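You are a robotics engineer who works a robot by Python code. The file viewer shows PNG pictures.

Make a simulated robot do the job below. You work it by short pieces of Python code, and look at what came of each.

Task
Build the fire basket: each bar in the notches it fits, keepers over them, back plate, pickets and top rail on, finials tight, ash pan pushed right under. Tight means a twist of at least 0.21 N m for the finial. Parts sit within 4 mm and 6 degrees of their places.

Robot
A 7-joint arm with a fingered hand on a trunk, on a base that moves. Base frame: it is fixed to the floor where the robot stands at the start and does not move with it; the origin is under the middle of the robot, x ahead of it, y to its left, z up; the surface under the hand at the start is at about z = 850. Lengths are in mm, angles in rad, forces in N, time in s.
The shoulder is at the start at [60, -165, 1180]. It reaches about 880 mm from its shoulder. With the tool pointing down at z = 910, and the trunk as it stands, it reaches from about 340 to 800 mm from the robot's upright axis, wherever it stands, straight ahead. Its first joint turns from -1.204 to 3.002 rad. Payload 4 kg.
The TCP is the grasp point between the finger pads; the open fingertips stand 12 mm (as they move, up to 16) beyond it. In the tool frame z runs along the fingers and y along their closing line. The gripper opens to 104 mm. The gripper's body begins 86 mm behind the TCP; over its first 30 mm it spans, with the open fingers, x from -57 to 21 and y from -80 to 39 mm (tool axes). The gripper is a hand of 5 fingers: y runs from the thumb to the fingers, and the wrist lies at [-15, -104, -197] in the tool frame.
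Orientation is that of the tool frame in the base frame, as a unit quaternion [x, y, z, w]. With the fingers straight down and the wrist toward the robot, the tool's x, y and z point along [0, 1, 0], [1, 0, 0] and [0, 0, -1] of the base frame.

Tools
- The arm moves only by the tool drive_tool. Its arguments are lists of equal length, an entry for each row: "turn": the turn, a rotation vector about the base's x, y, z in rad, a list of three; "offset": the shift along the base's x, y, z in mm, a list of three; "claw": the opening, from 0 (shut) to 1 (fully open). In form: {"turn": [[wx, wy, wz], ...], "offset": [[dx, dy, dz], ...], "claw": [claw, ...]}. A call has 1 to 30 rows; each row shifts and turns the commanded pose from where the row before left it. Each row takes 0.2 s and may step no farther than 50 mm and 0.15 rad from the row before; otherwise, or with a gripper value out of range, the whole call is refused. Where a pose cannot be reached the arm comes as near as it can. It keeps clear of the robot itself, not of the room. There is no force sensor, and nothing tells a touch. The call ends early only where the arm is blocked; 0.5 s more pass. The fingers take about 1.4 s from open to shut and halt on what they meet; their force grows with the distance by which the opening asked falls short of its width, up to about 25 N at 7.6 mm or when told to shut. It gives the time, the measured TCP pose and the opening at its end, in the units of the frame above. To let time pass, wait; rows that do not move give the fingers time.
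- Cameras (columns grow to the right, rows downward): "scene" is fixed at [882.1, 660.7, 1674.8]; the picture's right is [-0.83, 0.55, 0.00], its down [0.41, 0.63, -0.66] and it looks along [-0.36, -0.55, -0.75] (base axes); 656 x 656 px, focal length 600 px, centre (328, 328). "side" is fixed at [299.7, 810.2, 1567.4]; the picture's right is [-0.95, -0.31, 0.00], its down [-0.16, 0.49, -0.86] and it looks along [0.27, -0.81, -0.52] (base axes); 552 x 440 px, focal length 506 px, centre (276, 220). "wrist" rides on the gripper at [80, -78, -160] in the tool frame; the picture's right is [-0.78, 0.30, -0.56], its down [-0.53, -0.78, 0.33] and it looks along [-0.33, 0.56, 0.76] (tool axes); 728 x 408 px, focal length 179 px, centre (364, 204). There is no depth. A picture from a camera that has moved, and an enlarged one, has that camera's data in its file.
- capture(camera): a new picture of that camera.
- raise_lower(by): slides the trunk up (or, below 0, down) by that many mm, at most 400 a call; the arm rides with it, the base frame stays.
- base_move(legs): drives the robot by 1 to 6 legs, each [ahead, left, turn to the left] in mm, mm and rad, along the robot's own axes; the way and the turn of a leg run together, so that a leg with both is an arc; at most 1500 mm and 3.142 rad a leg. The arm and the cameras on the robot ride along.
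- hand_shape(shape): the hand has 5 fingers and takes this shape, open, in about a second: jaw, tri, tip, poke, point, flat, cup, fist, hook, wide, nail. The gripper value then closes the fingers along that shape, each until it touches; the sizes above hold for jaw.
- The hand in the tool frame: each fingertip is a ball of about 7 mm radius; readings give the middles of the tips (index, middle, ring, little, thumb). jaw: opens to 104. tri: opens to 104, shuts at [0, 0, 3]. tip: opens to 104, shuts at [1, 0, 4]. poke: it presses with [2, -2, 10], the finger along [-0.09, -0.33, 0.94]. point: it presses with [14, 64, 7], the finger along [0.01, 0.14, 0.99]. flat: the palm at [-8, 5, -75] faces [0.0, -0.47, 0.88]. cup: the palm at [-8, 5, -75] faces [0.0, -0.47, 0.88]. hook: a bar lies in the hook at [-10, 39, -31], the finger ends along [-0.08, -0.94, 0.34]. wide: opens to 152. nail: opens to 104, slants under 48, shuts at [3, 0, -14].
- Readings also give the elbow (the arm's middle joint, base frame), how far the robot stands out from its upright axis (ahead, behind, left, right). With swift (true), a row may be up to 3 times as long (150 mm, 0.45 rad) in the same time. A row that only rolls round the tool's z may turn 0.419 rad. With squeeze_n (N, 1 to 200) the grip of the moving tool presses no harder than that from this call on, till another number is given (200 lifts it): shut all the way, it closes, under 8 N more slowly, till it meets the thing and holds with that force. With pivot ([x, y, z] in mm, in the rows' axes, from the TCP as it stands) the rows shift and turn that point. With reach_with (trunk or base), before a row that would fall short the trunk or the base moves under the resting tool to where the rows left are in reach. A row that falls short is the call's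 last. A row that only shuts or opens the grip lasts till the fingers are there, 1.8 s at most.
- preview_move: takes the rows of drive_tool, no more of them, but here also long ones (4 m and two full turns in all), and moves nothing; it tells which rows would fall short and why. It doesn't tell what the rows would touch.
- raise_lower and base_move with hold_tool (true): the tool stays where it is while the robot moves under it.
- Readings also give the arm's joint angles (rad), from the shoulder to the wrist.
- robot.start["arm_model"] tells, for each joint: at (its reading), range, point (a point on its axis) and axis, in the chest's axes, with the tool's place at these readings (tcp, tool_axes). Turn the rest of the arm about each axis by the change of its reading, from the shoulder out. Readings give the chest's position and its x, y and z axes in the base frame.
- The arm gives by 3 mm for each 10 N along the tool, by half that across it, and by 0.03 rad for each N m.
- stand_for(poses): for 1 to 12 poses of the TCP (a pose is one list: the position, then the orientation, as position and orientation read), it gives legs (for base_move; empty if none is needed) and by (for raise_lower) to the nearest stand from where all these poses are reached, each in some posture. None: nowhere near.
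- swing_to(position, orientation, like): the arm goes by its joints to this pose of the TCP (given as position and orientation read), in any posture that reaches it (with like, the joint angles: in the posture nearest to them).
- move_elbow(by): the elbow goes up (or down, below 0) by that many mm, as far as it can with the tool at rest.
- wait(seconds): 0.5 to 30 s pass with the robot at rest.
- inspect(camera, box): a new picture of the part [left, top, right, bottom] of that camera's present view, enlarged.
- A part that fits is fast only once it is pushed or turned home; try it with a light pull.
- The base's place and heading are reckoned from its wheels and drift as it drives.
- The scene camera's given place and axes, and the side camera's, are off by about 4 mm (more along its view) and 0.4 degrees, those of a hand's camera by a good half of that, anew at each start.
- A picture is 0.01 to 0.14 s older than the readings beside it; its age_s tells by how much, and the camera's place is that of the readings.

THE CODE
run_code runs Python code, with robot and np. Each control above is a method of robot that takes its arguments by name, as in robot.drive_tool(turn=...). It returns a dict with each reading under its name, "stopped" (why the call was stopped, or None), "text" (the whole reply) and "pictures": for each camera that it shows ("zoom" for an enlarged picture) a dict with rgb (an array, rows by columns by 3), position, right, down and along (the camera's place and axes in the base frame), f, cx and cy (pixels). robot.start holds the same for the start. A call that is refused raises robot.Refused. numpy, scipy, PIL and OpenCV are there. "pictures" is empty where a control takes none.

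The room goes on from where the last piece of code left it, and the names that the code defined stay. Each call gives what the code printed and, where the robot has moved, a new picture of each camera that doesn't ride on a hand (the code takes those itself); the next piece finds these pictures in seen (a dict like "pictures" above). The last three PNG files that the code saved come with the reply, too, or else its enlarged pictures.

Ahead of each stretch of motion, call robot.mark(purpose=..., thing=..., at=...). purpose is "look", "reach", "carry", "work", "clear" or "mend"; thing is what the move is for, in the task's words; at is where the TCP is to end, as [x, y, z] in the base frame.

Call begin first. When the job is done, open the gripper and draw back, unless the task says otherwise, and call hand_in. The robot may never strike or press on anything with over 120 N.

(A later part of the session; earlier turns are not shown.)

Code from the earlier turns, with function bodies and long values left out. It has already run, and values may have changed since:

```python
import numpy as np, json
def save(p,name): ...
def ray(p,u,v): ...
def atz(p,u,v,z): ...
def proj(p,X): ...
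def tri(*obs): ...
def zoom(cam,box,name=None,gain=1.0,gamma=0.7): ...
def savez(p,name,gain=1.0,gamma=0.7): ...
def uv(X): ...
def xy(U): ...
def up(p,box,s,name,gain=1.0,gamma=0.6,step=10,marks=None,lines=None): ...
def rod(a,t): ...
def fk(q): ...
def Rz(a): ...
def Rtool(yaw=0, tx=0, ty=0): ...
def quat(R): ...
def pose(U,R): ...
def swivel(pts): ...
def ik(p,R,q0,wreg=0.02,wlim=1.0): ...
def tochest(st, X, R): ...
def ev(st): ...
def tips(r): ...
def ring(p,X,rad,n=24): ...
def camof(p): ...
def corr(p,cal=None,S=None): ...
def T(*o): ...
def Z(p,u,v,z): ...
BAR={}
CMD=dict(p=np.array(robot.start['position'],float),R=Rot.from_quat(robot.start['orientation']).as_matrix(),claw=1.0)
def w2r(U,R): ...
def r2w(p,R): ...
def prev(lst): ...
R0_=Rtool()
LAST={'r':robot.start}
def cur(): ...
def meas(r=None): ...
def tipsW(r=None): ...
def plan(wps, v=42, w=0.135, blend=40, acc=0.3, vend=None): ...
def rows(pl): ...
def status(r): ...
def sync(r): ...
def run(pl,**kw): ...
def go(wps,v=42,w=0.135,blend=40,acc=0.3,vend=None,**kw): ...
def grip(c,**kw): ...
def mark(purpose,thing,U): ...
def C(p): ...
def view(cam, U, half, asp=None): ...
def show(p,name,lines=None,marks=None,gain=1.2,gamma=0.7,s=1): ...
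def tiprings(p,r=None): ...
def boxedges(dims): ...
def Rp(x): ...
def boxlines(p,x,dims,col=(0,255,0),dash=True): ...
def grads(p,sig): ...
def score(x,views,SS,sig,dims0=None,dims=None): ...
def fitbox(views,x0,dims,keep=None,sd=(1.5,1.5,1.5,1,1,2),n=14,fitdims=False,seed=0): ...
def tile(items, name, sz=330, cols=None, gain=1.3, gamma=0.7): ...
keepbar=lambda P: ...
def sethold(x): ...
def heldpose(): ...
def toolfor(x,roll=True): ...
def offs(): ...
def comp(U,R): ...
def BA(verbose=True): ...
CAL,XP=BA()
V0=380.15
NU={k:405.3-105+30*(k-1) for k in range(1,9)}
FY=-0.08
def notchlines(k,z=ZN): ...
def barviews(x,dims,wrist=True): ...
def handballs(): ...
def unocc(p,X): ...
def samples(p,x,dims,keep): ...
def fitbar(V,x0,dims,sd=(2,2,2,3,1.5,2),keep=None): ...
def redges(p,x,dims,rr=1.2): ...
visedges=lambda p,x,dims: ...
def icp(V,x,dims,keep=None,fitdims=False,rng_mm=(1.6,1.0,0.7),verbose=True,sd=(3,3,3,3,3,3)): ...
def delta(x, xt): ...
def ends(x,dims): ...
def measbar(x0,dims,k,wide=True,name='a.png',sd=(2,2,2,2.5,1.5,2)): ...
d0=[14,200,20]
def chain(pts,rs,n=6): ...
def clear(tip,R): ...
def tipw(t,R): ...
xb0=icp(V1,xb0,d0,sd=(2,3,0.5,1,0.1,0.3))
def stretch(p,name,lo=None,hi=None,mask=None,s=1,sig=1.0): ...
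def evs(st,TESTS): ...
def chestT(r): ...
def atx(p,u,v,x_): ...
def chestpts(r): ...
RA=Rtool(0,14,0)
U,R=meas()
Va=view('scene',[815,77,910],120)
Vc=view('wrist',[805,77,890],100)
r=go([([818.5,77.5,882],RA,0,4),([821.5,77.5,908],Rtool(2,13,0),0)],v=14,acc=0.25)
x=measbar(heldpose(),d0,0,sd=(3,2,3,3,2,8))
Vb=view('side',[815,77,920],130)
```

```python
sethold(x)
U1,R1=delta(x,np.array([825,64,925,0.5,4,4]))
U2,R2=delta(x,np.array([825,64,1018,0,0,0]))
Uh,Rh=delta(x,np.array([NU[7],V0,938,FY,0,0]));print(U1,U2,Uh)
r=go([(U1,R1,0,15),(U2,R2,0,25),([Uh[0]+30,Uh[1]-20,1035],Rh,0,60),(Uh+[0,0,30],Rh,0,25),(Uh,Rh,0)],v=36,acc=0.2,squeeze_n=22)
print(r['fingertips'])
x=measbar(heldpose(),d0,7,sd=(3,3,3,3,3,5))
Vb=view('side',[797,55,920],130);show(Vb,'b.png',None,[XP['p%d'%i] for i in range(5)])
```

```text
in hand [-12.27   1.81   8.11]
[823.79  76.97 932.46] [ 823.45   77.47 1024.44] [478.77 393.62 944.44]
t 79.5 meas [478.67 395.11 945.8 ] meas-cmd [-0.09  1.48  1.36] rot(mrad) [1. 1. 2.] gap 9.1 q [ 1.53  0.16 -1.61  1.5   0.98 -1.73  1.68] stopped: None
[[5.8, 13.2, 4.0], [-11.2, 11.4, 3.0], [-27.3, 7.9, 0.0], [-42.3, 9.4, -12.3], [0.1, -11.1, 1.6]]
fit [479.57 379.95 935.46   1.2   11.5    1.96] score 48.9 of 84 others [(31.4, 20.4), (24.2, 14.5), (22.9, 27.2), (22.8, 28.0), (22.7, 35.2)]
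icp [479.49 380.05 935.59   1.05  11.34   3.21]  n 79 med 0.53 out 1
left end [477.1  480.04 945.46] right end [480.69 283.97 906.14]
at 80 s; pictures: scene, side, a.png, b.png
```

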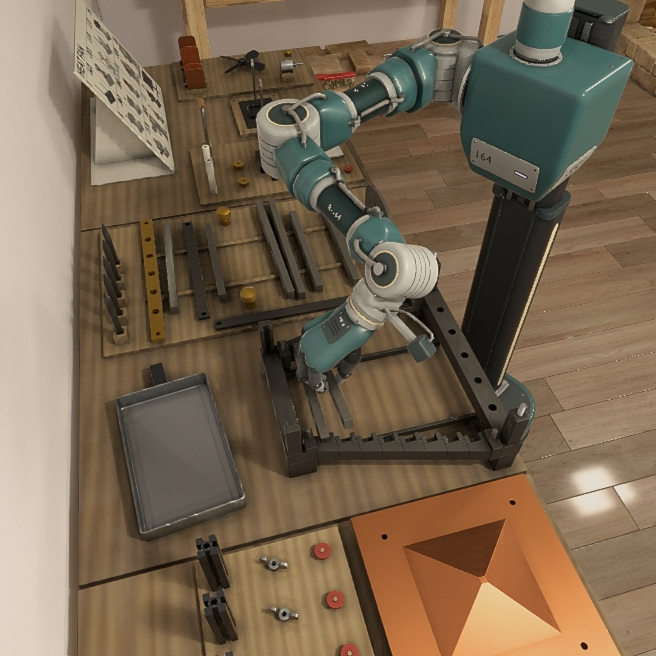

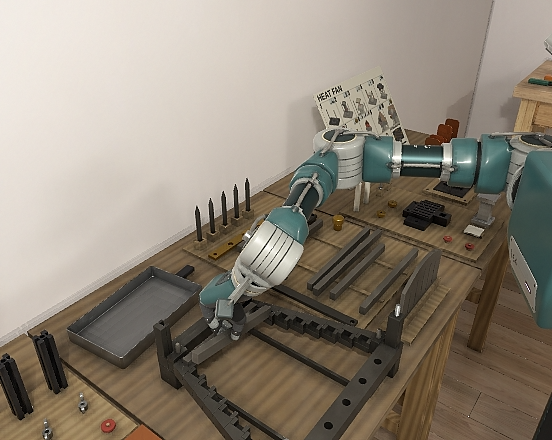

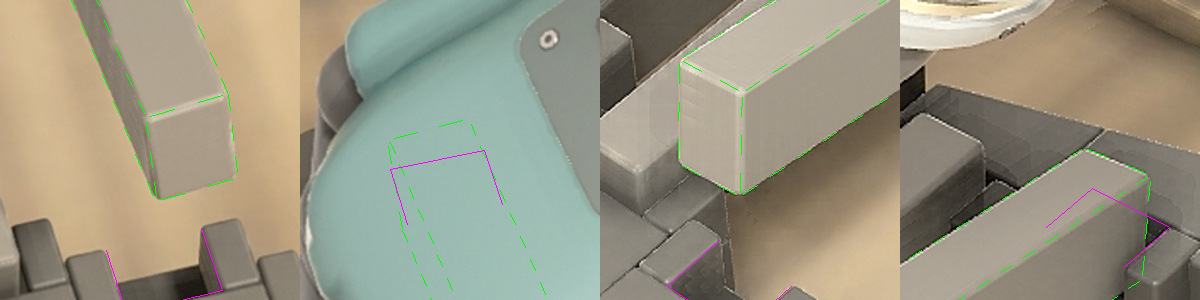

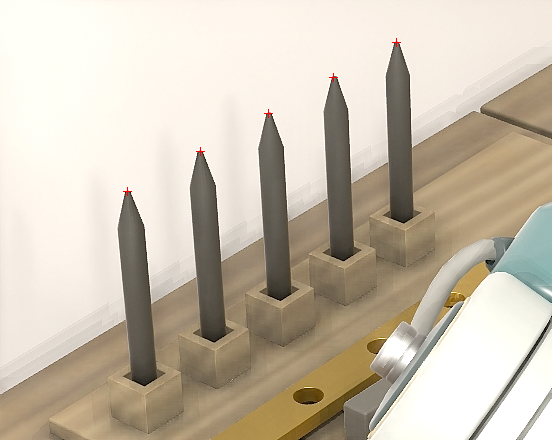

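```python
def barpose(k,L,zl,zr,vr=None,du=0,roll=0):
    # bar in notch pair k with bottom heights zl, zr at its ends
    p=np.degrees(np.arcsin((zl-zr)/L));x=np.array([0,0,0,FY,p,roll],float);R=Rp(x)
    vr=V0-L/2 if vr is None else vr
    x[:3]=np.array([NU[k]+du+(vr-V0)*0.0014,vr,zr])-R@[0,-L/2,-10];return x
sethold(x)
xt=barpose(7,200,919.5,903.9,280.4,roll=1.5)
U,R=delta(x,xt);_,R=delta(x,np.r_[xt[:4],x[4],xt[5]])
r=go([(U,R,0)],acc=0.1)
print(r['fingertips'])
x=measbar(xt,d0,7)
```

```text
in hand [-13.66  -0.08  12.04]
t 81.1 meas [479.15 394.63 929.8 ] meas-cmd [-0.78  0.77  0.99] rot(mrad) [-1. -2. -3.] gap 9.1 q [ 1.5   0.14 -1.63  1.49  0.94 -1.74  1.72] stopped: None
[[5.1, 11.9, 4.3], [-9.9, 11.0, 1.9], [-28.3, 7.4, 0.1], [-42.3, 9.4, -12.3], [0.1, -10.6, 3.0]]
fit [479.94 380.15 920.7   -0.14   3.92  -0.75] score 58.1 of 83 others [(58.0, 0.2), (58.0, 0.3), (57.9, 0.4), (57.8, 0.5), (56.9, 0.4)]
icp [479.73 379.98 921.14  -0.27   3.86  -0.27]  n 64 med 0.48 out 2
left end [480.26 480.42 917.89] right end [479.31 280.88 904.43]
at 81 s; pictures: scene, side, a.png
```

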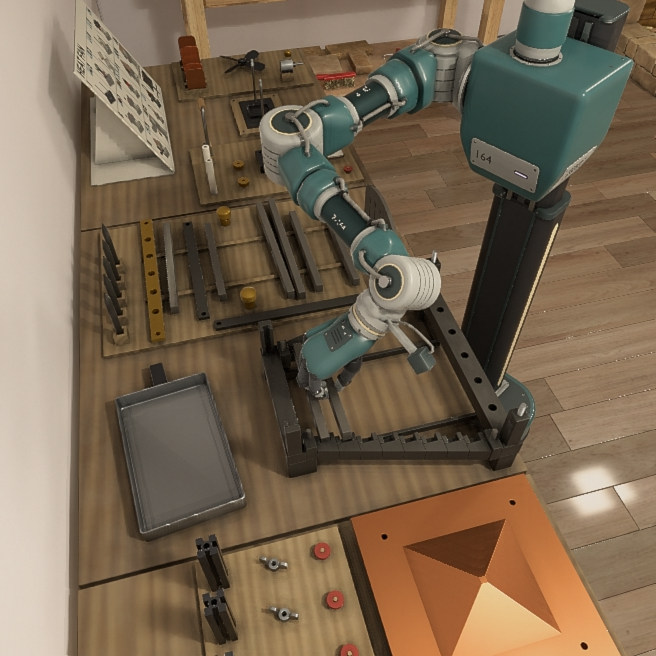

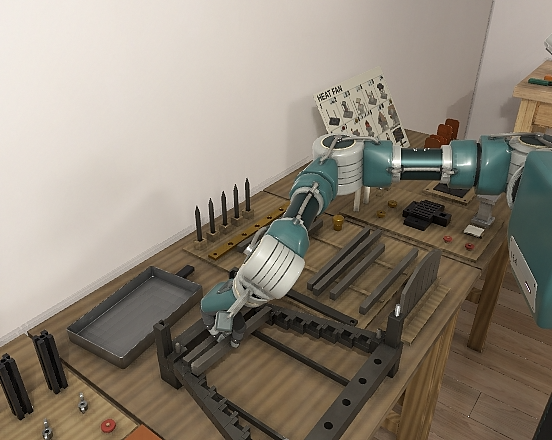

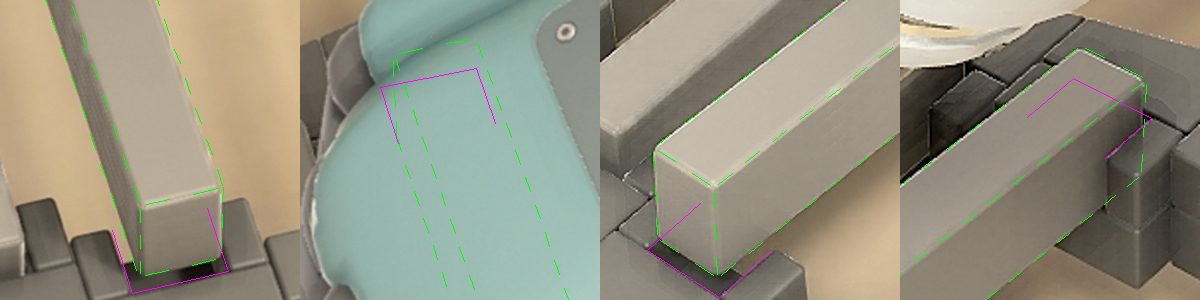

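```python
U,R=cur()
r=go([(U+[0,-0.7,-4.6],R,0)],acc=0.08)
print(r['fingertips'])
x=measbar(barpose(7,200,911,903.9,280.4),d0,7,sd=(1,1,2,1,2,2))
```

```text
t 81.8 meas [479.88 393.4  926.8 ] meas-cmd [-0.05  0.24  2.59] rot(mrad) [-2. -4. -3.] gap 9.1 q [ 1.5   0.14 -1.64  1.5   0.93 -1.74  1.73] stopped: None
[[5.1, 11.9, 4.3], [-9.9, 11.0, 1.9], [-28.3, 7.4, 0.1], [-42.3, 9.4, -12.3], [0.1, -10.6, 3.0]]
fit [479.55 379.62 917.97  -0.08   2.47  -1.63] score 59.7 of 82 others [(59.7, 0.0), (57.6, 0.7), (57.5, 0.9), (57.5, 0.9), (57.4, 0.8)]
icp [479.46 379.68 918.21  -0.15   2.38  -1.19]  n 68 med 0.56 out 1
left end [479.93 480.01 912.38] right end [479.42 280.18 904.07]
at 82 s; pictures: scene, side, a.png
```

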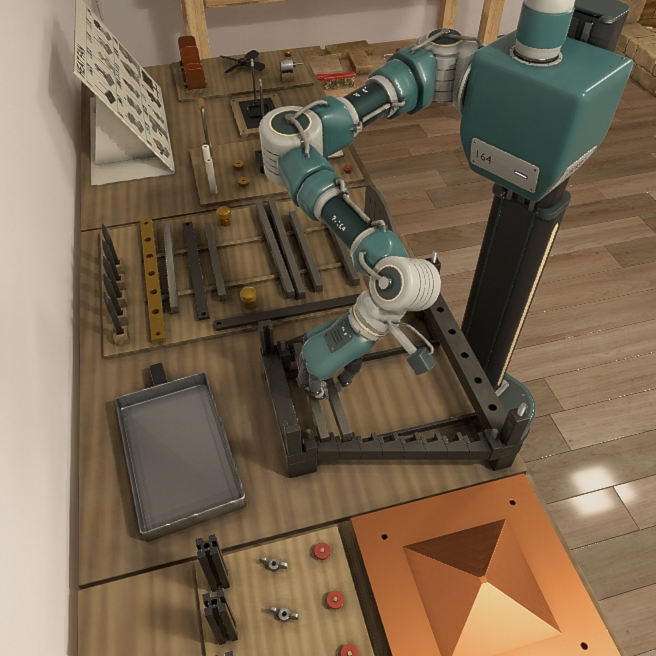

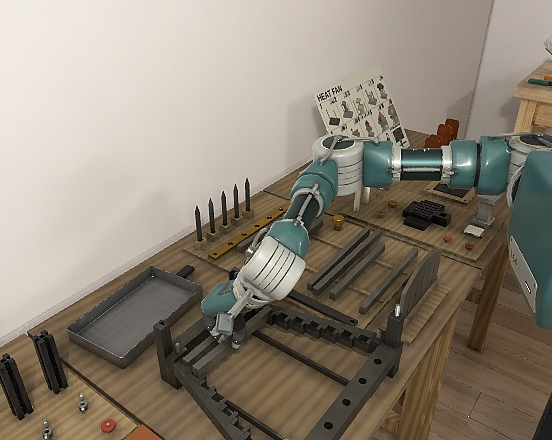

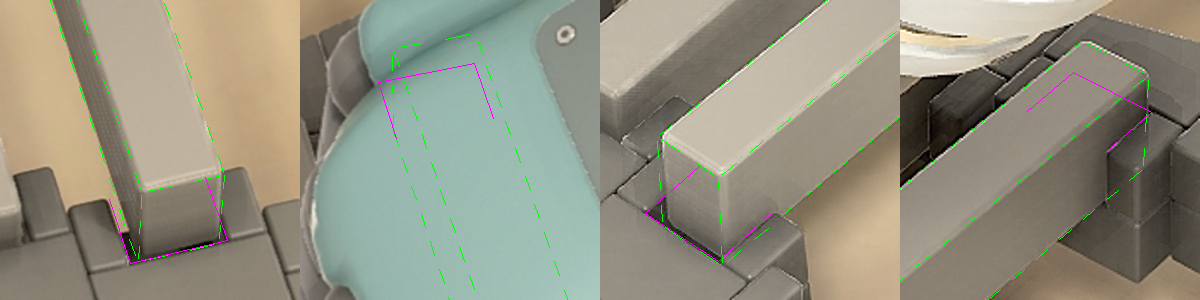

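```python
U,R=cur()
mark('clear','bar',U+[0,0,110])
r=grip(0.175,squeeze_n=200)
x=measbar(barpose(7,200,904,904),d0,7,sd=(1,1,2,1,2,2))
if abs(x[2]-914)<1.2 and abs(x[4])<0.7:
    r=robot.raise_lower(by=110);sync(r);status(r)
    r=robot.hand_shape(shape='tri');LAST['r']=r;CMD['claw']=1.0
    x=measbar(barpose(7,200,904,904),d0,7,sd=(1,1,2,1,2,2),name='b.png')
    x=measbar(barpose(8,184,904,904),[14,184,20],8,sd=(1,1,2,1,2,2),name='c.png')
```

```text
t 83.1 meas [477.63 393.49 926.2 ] meas-cmd [-2.29  0.33  1.99] rot(mrad) [ 0. -3. -3.] gap 20.6 q [ 1.5   0.14 -1.63  1.5   0.93 -1.74  1.74] stopped: None
fit [479.82 378.87 914.24  -0.04  -0.18  -6.17] score 53.1 of 82 others [(53.1, 0.0), (53.1, 0.0), (51.6, 0.8), (51.2, 1.0), (47.8, 1.3)]
icp [479.72 378.88 914.53  -0.12  -0.32  -5.  ]  n 61 med 0.61 out 2
left end [480.8  478.82 904.01] right end [480.39 278.83 905.12]
t 85.0 meas [ 478.39  392.48 1036.3 ] meas-cmd [0. 0. 0.] rot(mrad) [0. 0. 0.] gap 19.8 q [ 1.51  0.14 -1.65  1.5   0.95 -1.73  1.74] stopped: None
fit [480.71 379.12 913.86  -0.14  -0.1   -1.37] score 96.4 of 132 others [(96.3, 0.2), (95.8, 0.2), (95.8, 0.2), (95.8, 0.2), (95.8, 0.2)]
icp [480.67 379.07 914.09  -0.08  -0.08  -0.31]  n 122 med 0.46 out 0
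left end [480.86 479.06 903.95] right end [480.59 279.06 904.23]
fit [510.75 380.08 913.83  -0.08  -0.1   -1.08] score 86.2 of 118 others [(86.1, 0.2), (85.9, 0.7), (85.9, 0.7), (85.8, 0.3), (85.7, 0.4)]
icp [510.79 379.96 914.18  -0.13  -0.11  -1.06]  n 115 med 0.38 out 2
left end [511.19 471.94 904.  ] right end [510.77 287.94 904.36]
at 91 s; pictures: scene, side, a.png, b.png, c.png
```

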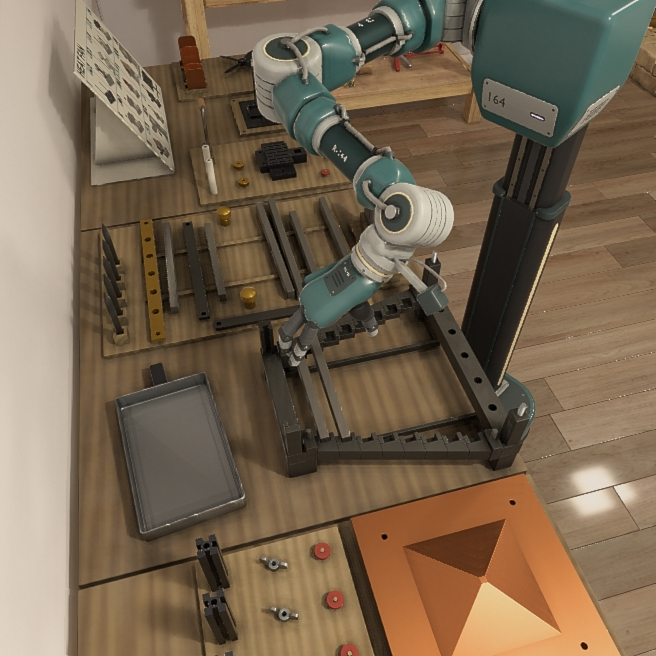

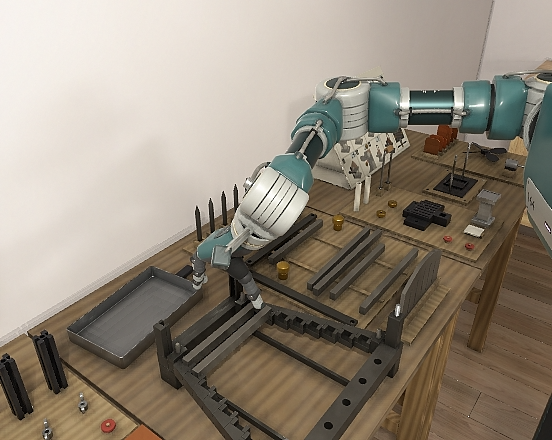

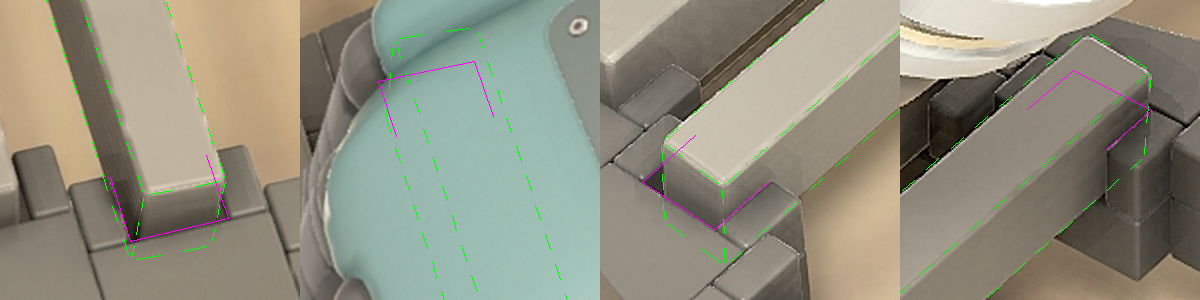

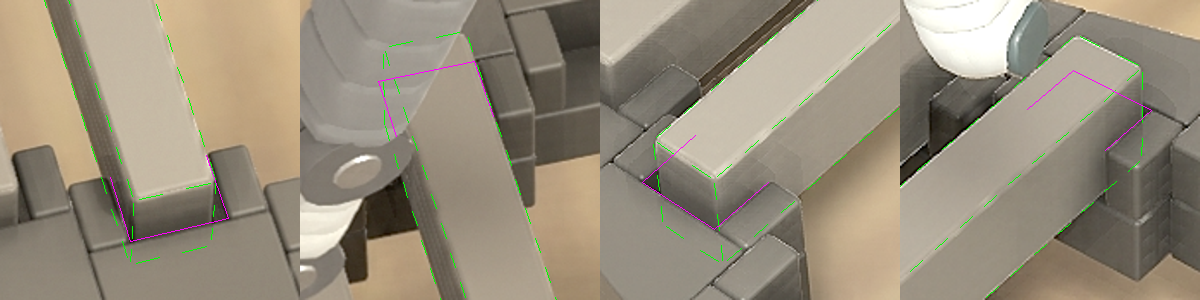

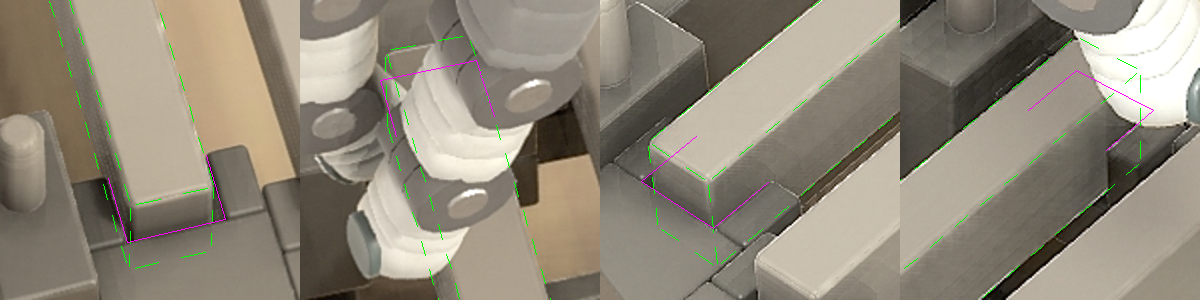

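```python
def pickbar(name,via=None,zg=883.0,claw=0.27,sq=20):
    xb=BAR[name]['x'];Rk=Rtool(xb[3],0,0);g=np.array([xb[0]+0.3,xb[1],zg])
    mark('reach','bar',g)
    wps=(via or [])+[(g+[0,0,75],Rk,claw,55),(g,Rk,claw)]
    r=go(wps,vend=0.4)
    r=grip(0.0,squeeze_n=sq);print(r['fingertips'])
    sethold(xb);return r
def carrybar(k,L,zc=934,pitch=0,top=990):
    U,R=cur();x=heldpose()
    Uh,Rh=delta(x,np.array([NU[k],V0,zc,FY,pitch,0]))
    mark('carry','bar',Uh-[0,0,zc-916])
    r=go([(U+[0,0,70],R,0,40),([Uh[0]*0.8+U[0]*0.2,130,top],Rh,0,70),([Uh[0],Uh[1]-10,top],Rh,0,40),(Uh,Rh,0)],acc=0.25,vend=0.4)
    print(r['fingertips'])
    return measbar(heldpose(),[14,L,20],k,sd=(2,2,3,3,3,3))
pickbar('b2',via=[([560,200,1010],R0_,0.4,80)])
x=carrybar(6,216,zc=938)
```

```text
t 96.1 meas [611.56  -1.21 882.2 ] meas-cmd [ 1.36  0.39 -0.8 ] rot(mrad) [-5.  4. -1.] gap 29.2 q [ 1.23  1.24 -1.84  1.91  0.48 -1.01  1.69] stopped: None
t 97.8 meas [611.11  -0.83 881.7 ] meas-cmd [ 0.91  0.77 -1.3 ] rot(mrad) [-5.  4.  0.] gap 8.7 q [ 1.22  1.24 -1.84  1.91  0.48 -1.01  1.69] stopped: None
[[8.5, 9.6, 4.4], [-8.7, 9.8, 4.0], [-25.1, -6.6, -60.4], [-36.1, -6.8, -66.4], [-0.2, -14.1, 3.3]]
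in hand [-0.74 -1.18  7.71]
t 102.3 meas [451.03 381.93 946.1 ] meas-cmd [ 0.43  1.78 -0.9 ] rot(mrad) [-3.  2. -1.] gap 8.1 q [ 1.31  0.17 -1.7   1.6   0.72 -1.68  2.  ] stopped: None
[[8.5, 9.6, 4.4], [-8.7, 9.8, 4.0], [-25.5, -4.3, -65.7], [-36.4, -6.0, -69.3], [-0.2, -14.1, 3.3]]
fit [449.57 380.68 937.85  -0.27  -0.61  -1.14] score 59.9 of 89 others [(59.9, 0.0), (59.9, 0.1), (59.8, 0.2), (59.0, 0.4), (59.0, 0.4)]
icp [449.56 380.5  937.91  -0.29  -0.51   0.07]  n 73 med 0.56 out 3
left end [450.09 488.41 926.95] right end [449.   272.42 928.88]
at 102 s; pictures: scene, side, a.png
```

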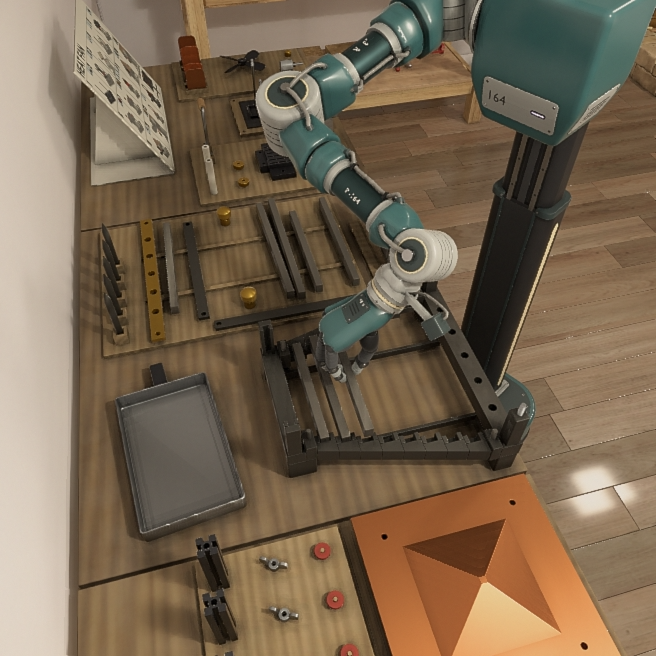

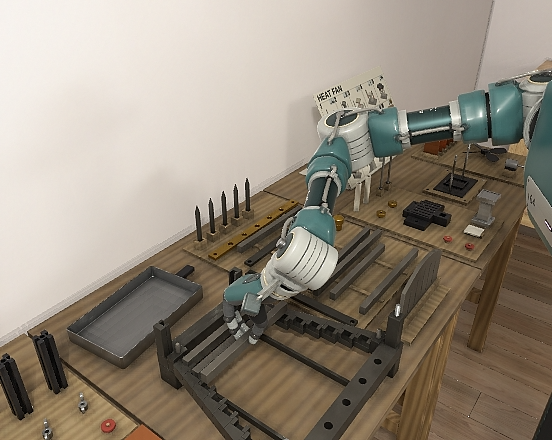

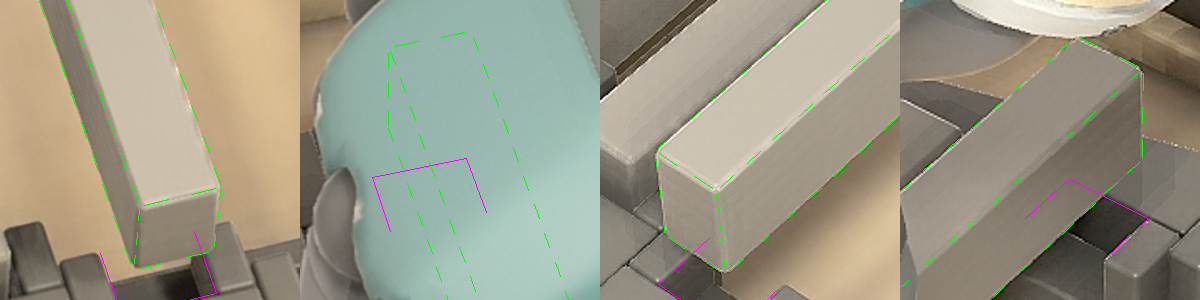

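```python
def lowerbar(x,k,L,z=920.5):
    xt=np.array([NU[k],V0,z,FY,0,0]);U,R=delta(x,xt);d0_=offs()[0]
    r=go([(U+[0,0,930-z],R,0,3),(U,R,0)],acc=0.1)
    print('extra give',offs()[0]-d0_)
    return measbar(xt,[14,L,20],k,sd=(1,1,3,1,2,2))
x=lowerbar(x,6,216)
```

```text
t 103.6 meas [452.49 380.1  928.4 ] meas-cmd [ 1.16  0.38 -1.18] rot(mrad) [-3. -1. -5.] gap 8.1 q [ 1.28  0.18 -1.72  1.58  0.69 -1.65  2.01] stopped: None
extra give [ 0.73 -1.4  -0.28]
fit [450.55 380.48 919.67  -0.59  -0.29  -0.9 ] score 60.8 of 89 others [(60.8, 0.1), (60.8, 0.1), (60.3, 0.5), (59.4, 0.5), (58.6, 0.4)]
icp [450.6  380.34 919.83  -0.47  -0.3   -0.2 ]  n 71 med 0.61 out 3
left end [451.52 488.28 909.27] right end [449.74 272.29 910.39]
at 104 s; pictures: scene, side, a.png
```

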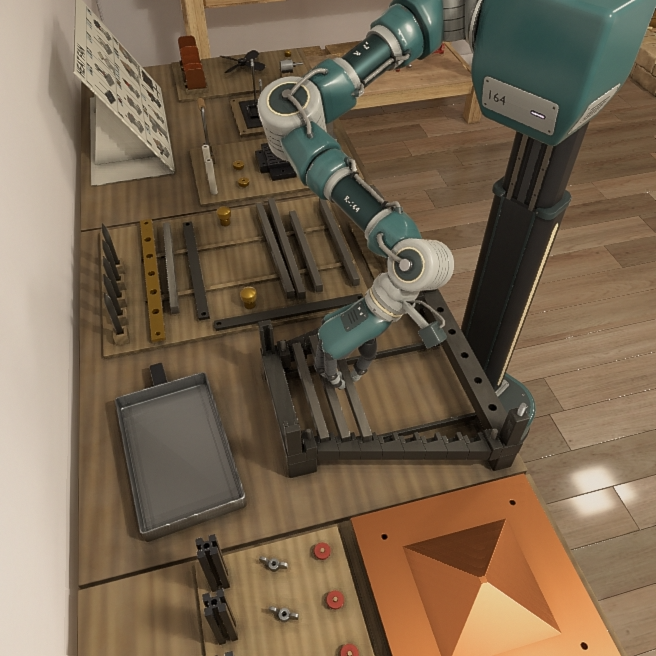

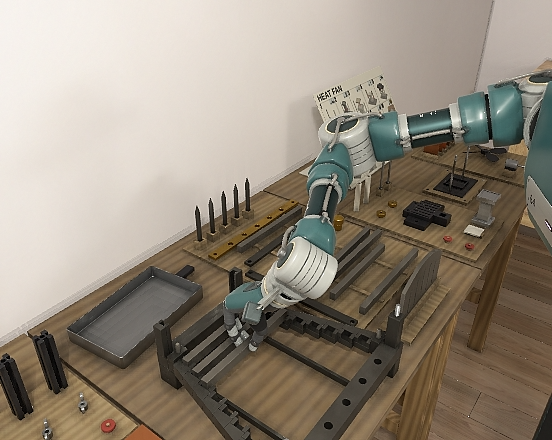

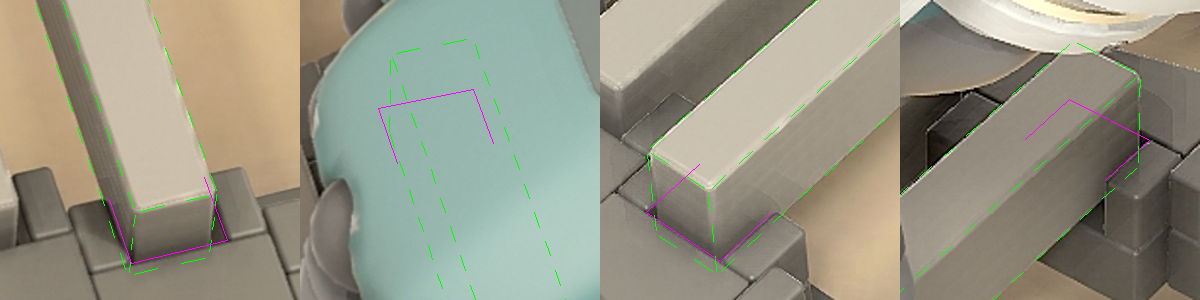

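```python
def seated(k,L,name='a.png'):
    x=measbar(barpose(k,L,904,904),[14,L,20],k,sd=(1,1,2,1,2,3),name=name);return abs(x[2]-914.1)<1.2 and abs(x[4])<0.6
U,R=cur()
mark('clear','bar',U+[0,0,100])
r=grip(0.17,squeeze_n=200)
if seated(6,216):
    dd=offs()[0]
    r=robot.raise_lower(by=100);LAST['r']=r;CMD['p']=CMD['p']+[0,0,100];status(r)
    xb=BAR['b6']['x'];print(xb)
    mark('reach','bar',[428.5,xb[1],884])
    r=go([([440,200,1005],R0_,0.2,80),([428,xb[1],960],R0_,0.2,45),([428,xb[1],899],R0_,0.2)],vend=0.4)
    print(tipsW())
    Va=view('scene',[440,12,890],60);Vc=view('wrist',[435,20,885],70)
    show(Va,'b.png',tiprings(Va));show(Vc,'c.png',tiprings(Vc))
```

```text
t 105.1 meas [451.91 381.8  928.8 ] meas-cmd [ 0.58  2.08 -0.78] rot(mrad) [-3. -1. -5.] gap 18.9 q [ 1.28  0.17 -1.72  1.57  0.69 -1.65  2.01] stopped: None
fit [449.59 379.93 914.01  -0.16  -0.25  -1.22] score 63.8 of 93 others [(63.8, 0.0), (63.7, 0.0), (63.7, 0.4), (62.3, 0.8), (62.3, 0.9)]
icp [449.49 379.8  914.13  -0.17  -0.12  -0.75]  n 81 med 0.55 out 3
left end [449.94 487.78 903.91] right end [449.31 271.78 904.35]
t 107.0 meas [ 452.33  381.84 1027.9 ] meas-cmd [ 0.99  2.11 -1.68] rot(mrad) [-3. -1. -5.] gap 19.7 q [ 1.29  0.17 -1.73  1.58  0.69 -1.64  2.02] stopped: None
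[429.88  12.92 874.04  -0.07  -0.1   -0.53]
t 110.7 meas [428.72  12.75 898.3 ] meas-cmd [ 0.72 -0.17 -0.7 ] rot(mrad) [-0.  3. -4.] gap 21.4 q [ 1.02  1.07 -2.13  2.16  0.02 -1.34  2.26] stopped: None
[[446.05  22.07 894.15]
 [445.87   3.77 894.46]
 [421.26 -12.49 953.93]
 [419.93 -22.98 961.14]
 [410.41  12.83 895.75]]
at 111 s; pictures: scene, side, a.png, b.png, c.png
```

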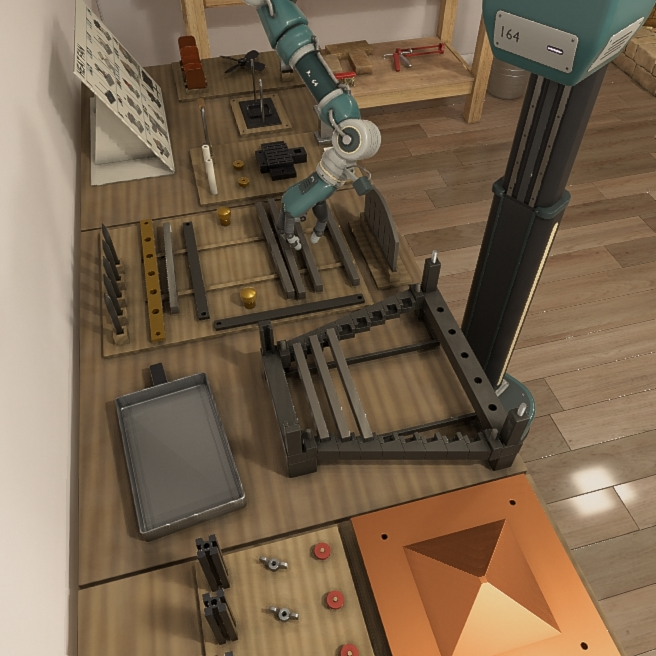

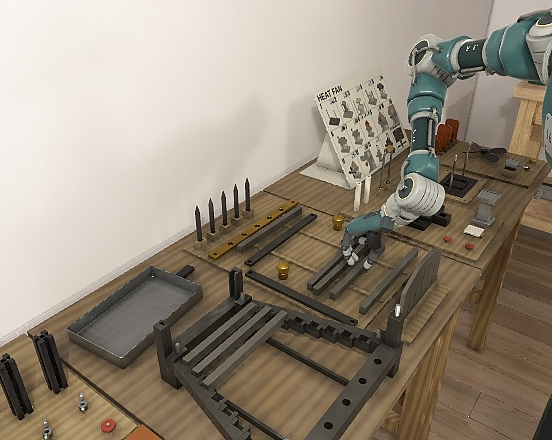

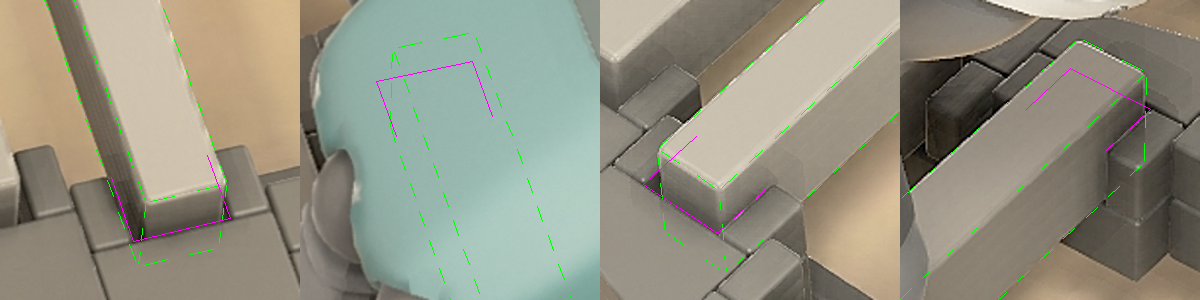

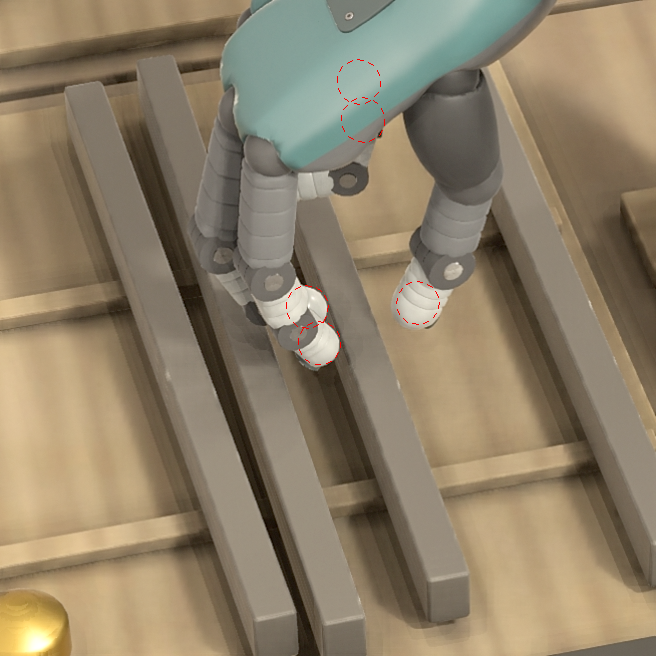

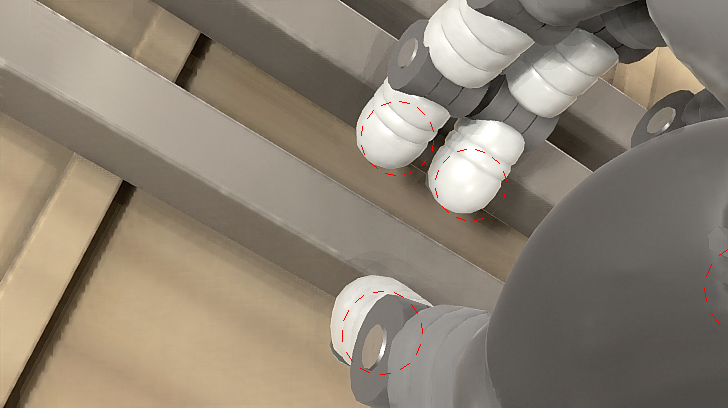

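```python
r=go([([428.3,12.6,884.0],R0_,0.2)],acc=0.15)
r=grip(0.0,squeeze_n=20);print(r['fingertips'])
xb=BAR['b6']['x'].copy();xb[4:]=0;sethold(xb)
x=carrybar(5,232,zc=937)
```

```text
t 111.9 meas [429.07  12.02 886.9 ] meas-cmd [ 0.77 -0.58  2.9 ] rot(mrad) [ 1. -6. -2.] gap 18.8 q [ 0.99  1.05 -2.13  2.13  0.   -1.33  2.28] stopped: None
t 113.2 meas [428.08  13.38 885.3 ] meas-cmd [-0.22  0.78  1.3 ] rot(mrad) [ 3. -2. -3.] gap 7.0 q [ 0.99  1.04 -2.13  2.12  0.   -1.33  2.28] stopped: None
[[8.9, 11.1, 4.2], [-9.4, 11.3, 4.6], [-25.3, -7.4, -60.3], [-35.2, -8.4, -65.1], [-0.4, -12.0, 3.1]]
in hand [-0.49  1.78 11.26]
t 117.3 meas [419.85 381.17 944.5 ] meas-cmd [ 1.13  1.34 -2.46] rot(mrad) [ 1.  2. -3.] gap 6.7 q [ 1.13  0.1  -1.79  1.47  0.56 -1.59  2.08] stopped: None
[[8.4, 11.0, 4.5], [-8.8, 11.9, 4.6], [-25.1, -4.1, -65.7], [-37.0, -6.0, -70.4], [-1.7, -12.7, 2.6]]
fit [420.03 379.83 933.16  -0.15  -0.06  -0.4 ] score 55.8 of 80 others [(55.8, 0.0), (55.8, 0.0), (55.8, 0.0), (55.8, 0.0), (55.8, 0.0)]
icp [419.9  379.62 933.39  -0.25  -0.08   0.35]  n 69 med 0.58 out 0
left end [420.34 495.6  923.23] right end [419.33 263.61 923.54]
at 117 s; pictures: scene, side, a.png
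```

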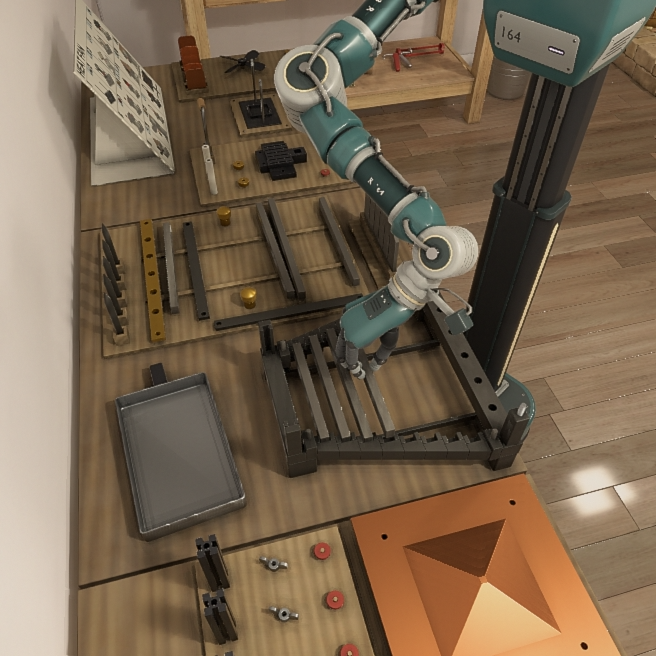

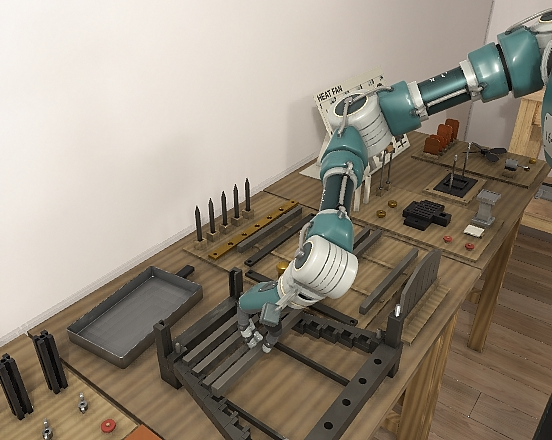

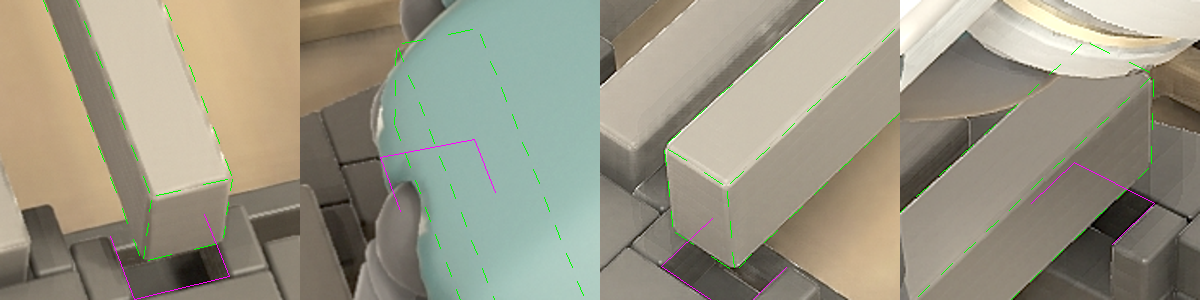

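```python
x=lowerbar(x,5,232,z=917.5)
```

```text
t 118.5 meas [420.61 382.69 932.3 ] meas-cmd [1.57 2.35 1.24] rot(mrad) [-2.  2.  3.] gap 7.0 q [ 1.12  0.09 -1.82  1.44  0.55 -1.55  2.09] stopped: None
extra give [0.43 1.01 3.7 ]
fit [420.75 379.49 919.46   0.28  -0.67  -0.3 ] score 56.1 of 82 others [(56.1, 0.0), (56.1, 0.0), (56.1, 0.0), (56.1, 0.0), (55.3, 0.5)]
icp [420.68 379.25 919.7    0.22  -0.59   0.29]  n 66 med 0.56 out 3
left end [420.19 495.14 908.51] right end [421.07 263.16 910.89]
at 119 s; pictures: scene, side, a.png
```

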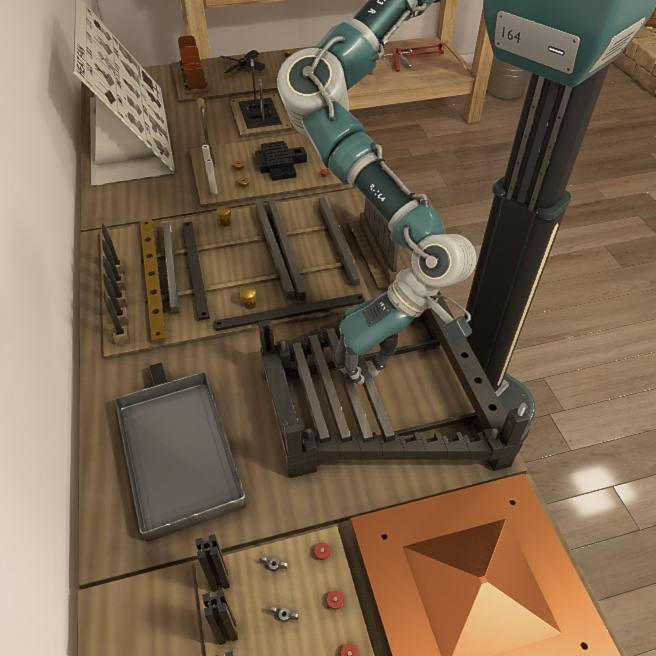

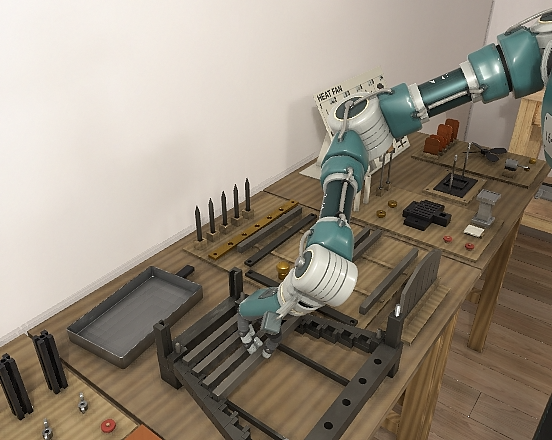

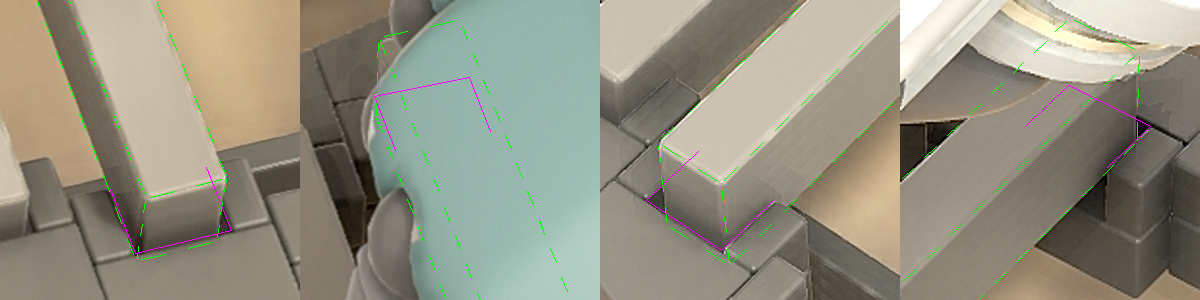

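```python
U,R=cur()
mark('clear','bar',U+[0,0,60])
r=grip(0.17,squeeze_n=200)
if seated(5,232,'b.png'):
    pickbar('b1',via=[(U+[0,-3,75],R,0.18,35),([540,200,1010],R0_,0.26,90)],zg=884.5,claw=0.26)
    x=carrybar(4,248,zc=937)
```

```text
t 120.0 meas [420.13 382.85 931.9 ] meas-cmd [1.09 2.51 0.84] rot(mrad) [-3. -3.  3.] gap 16.0 q [ 1.12  0.09 -1.82  1.43  0.55 -1.55  2.09] stopped: None
fit [419.76 380.77 913.93  -0.11  -0.19  -1.23] score 56.5 of 87 others [(56.5, 0.0), (56.5, 0.1), (56.5, 0.0), (56.5, 0.0), (56.5, 0.1)]
icp [419.78 381.32 914.05  -0.08  -0.05   0.06]  n 71 med 0.55 out 6
left end [419.92 497.31 903.95] right end [419.61 265.31 904.15]
t 124.7 meas [697.3  -8.4 883.3] meas-cmd [ 1.5  0.9 -1.2] rot(mrad) [ 0. -3.  4.] gap 24.8 q [ 1.1   0.99 -1.85  1.36  0.49 -0.71  1.69] stopped: None
t 126.2 meas [697.02  -8.81 883.  ] meas-cmd [ 1.22  0.49 -1.5 ] rot(mrad) [ 0. -3.  4.] gap 5.1 q [ 1.1   0.99 -1.85  1.36  0.49 -0.71  1.69] stopped: None
[[7.9, 9.2, 4.3], [-8.1, 8.9, 3.6], [-24.8, -6.7, -60.3], [-35.5, -7.5, -65.2], [0.4, -13.6, 3.0]]
in hand [-0.53 -1.53  9.  ]
t 131.0 meas [391.86 381.59 946.4 ] meas-cmd [ 1.26  1.43 -1.1 ] rot(mrad) [-6.  2. -0.] gap 4.2 q [ 1.08  0.08 -1.76  1.51  0.52 -1.66  2.1 ] stopped: None
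[[7.9, 8.9, 4.9], [-8.1, 8.9, 3.6], [-24.9, -4.2, -66.0], [-36.4, -7.1, -69.9], [-0.1, -14.2, 3.1]]
fit [389.29 380.08 936.29   0.75  -1.74   0.41] score 55.4 of 79 others [(55.4, 0.0), (55.4, 0.0), (55.4, 0.1), (48.0, 6.2), (48.0, 6.2)]
icp [389.11 379.94 936.58   0.66  -1.73   0.86]  n 69 med 0.62 out 1
left end [387.54 503.57 922.84] right end [390.39 255.7  930.33]
at 131 s; pictures: scene, side, b.png, a.png
```

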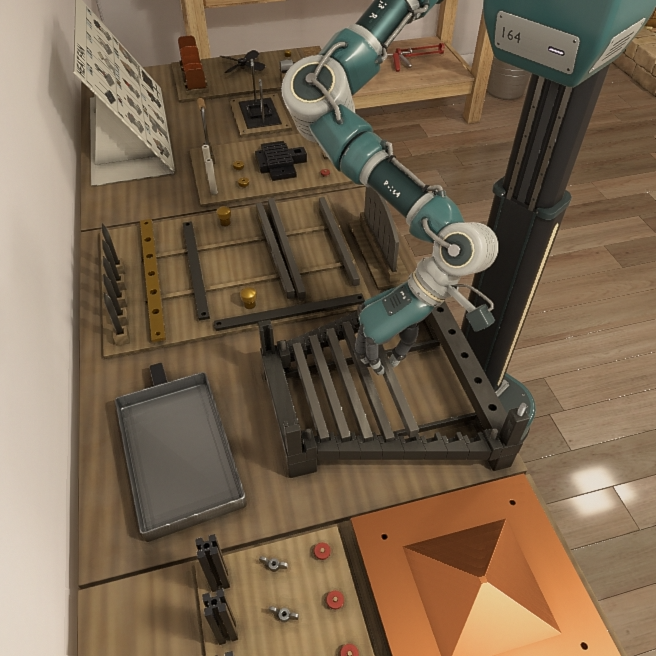

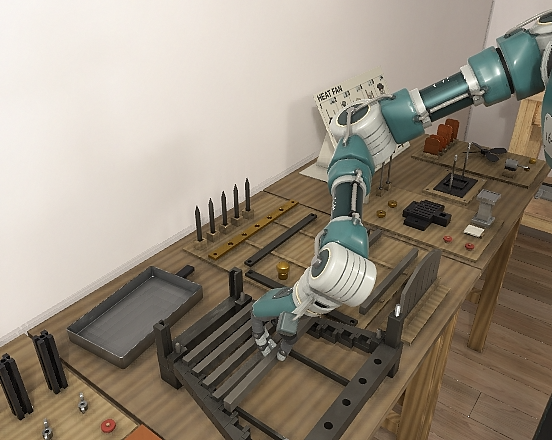

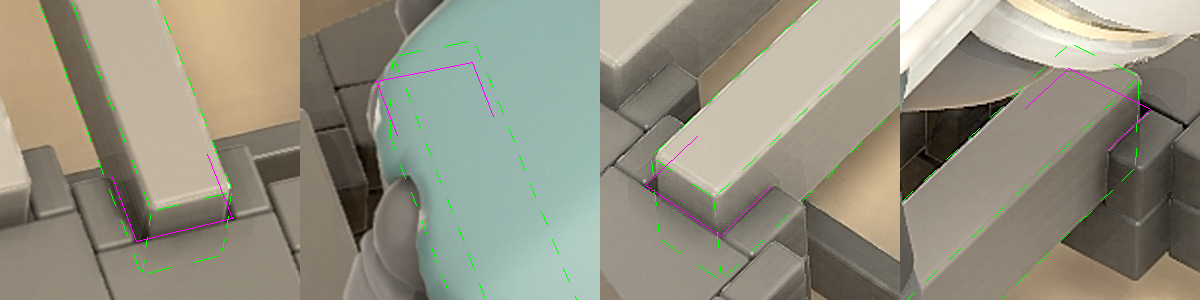

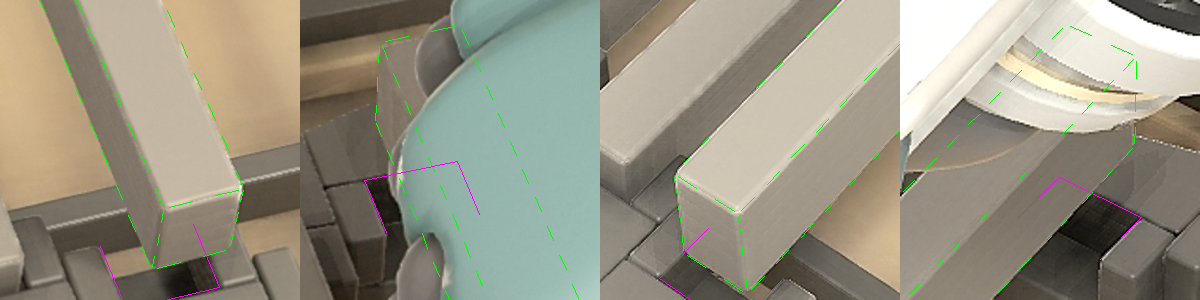

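```python
def alignbar(x,k,L,z=928.8):
    xt=np.array([NU[k],V0,z,FY,0,0]);U,R=delta(x,xt)
    r=go([(U,R,0)],acc=0.1)
    return measbar(xt,[14,L,20],k,sd=(1,1,1.5,1,1.5,2))
def wristends(x,k,L,name='b.png'):
    R=Rp(x);e=[x[:3]+R@[0,s*(L/2-8),-8] for s in(1,-1)];V=[view('wrist',a,50) for a in e]
    tile([(p,a,26,boxlines(p,x,[14,L,20])+notchlines(k)) for p,a in zip(V,e)],name,sz=380)
x=alignbar(x,4,248);wristends(x,4,248)
```

```text
t 132.1 meas [392.24 382.03 940.2 ] meas-cmd [0.61 2.01 0.46] rot(mrad) [-4.  1. -5.] gap 4.2 q [ 1.06  0.08 -1.77  1.5   0.48 -1.65  2.13] stopped: None
fit [390.41 380.13 929.11  -0.18  -0.15  -0.36] score 57.0 of 80 others [(57.0, 0.0), (57.0, 0.0), (57.0, 0.0), (57.0, 0.0), (57.0, 0.1)]
icp [390.34 379.98 929.48  -0.21  -0.23   0.47]  n 69 med 0.59 out 0
left end [390.71 503.94 918.99] right end [389.79 255.94 919.97]
at 132 s; pictures: scene, side, a.png, b.png
```

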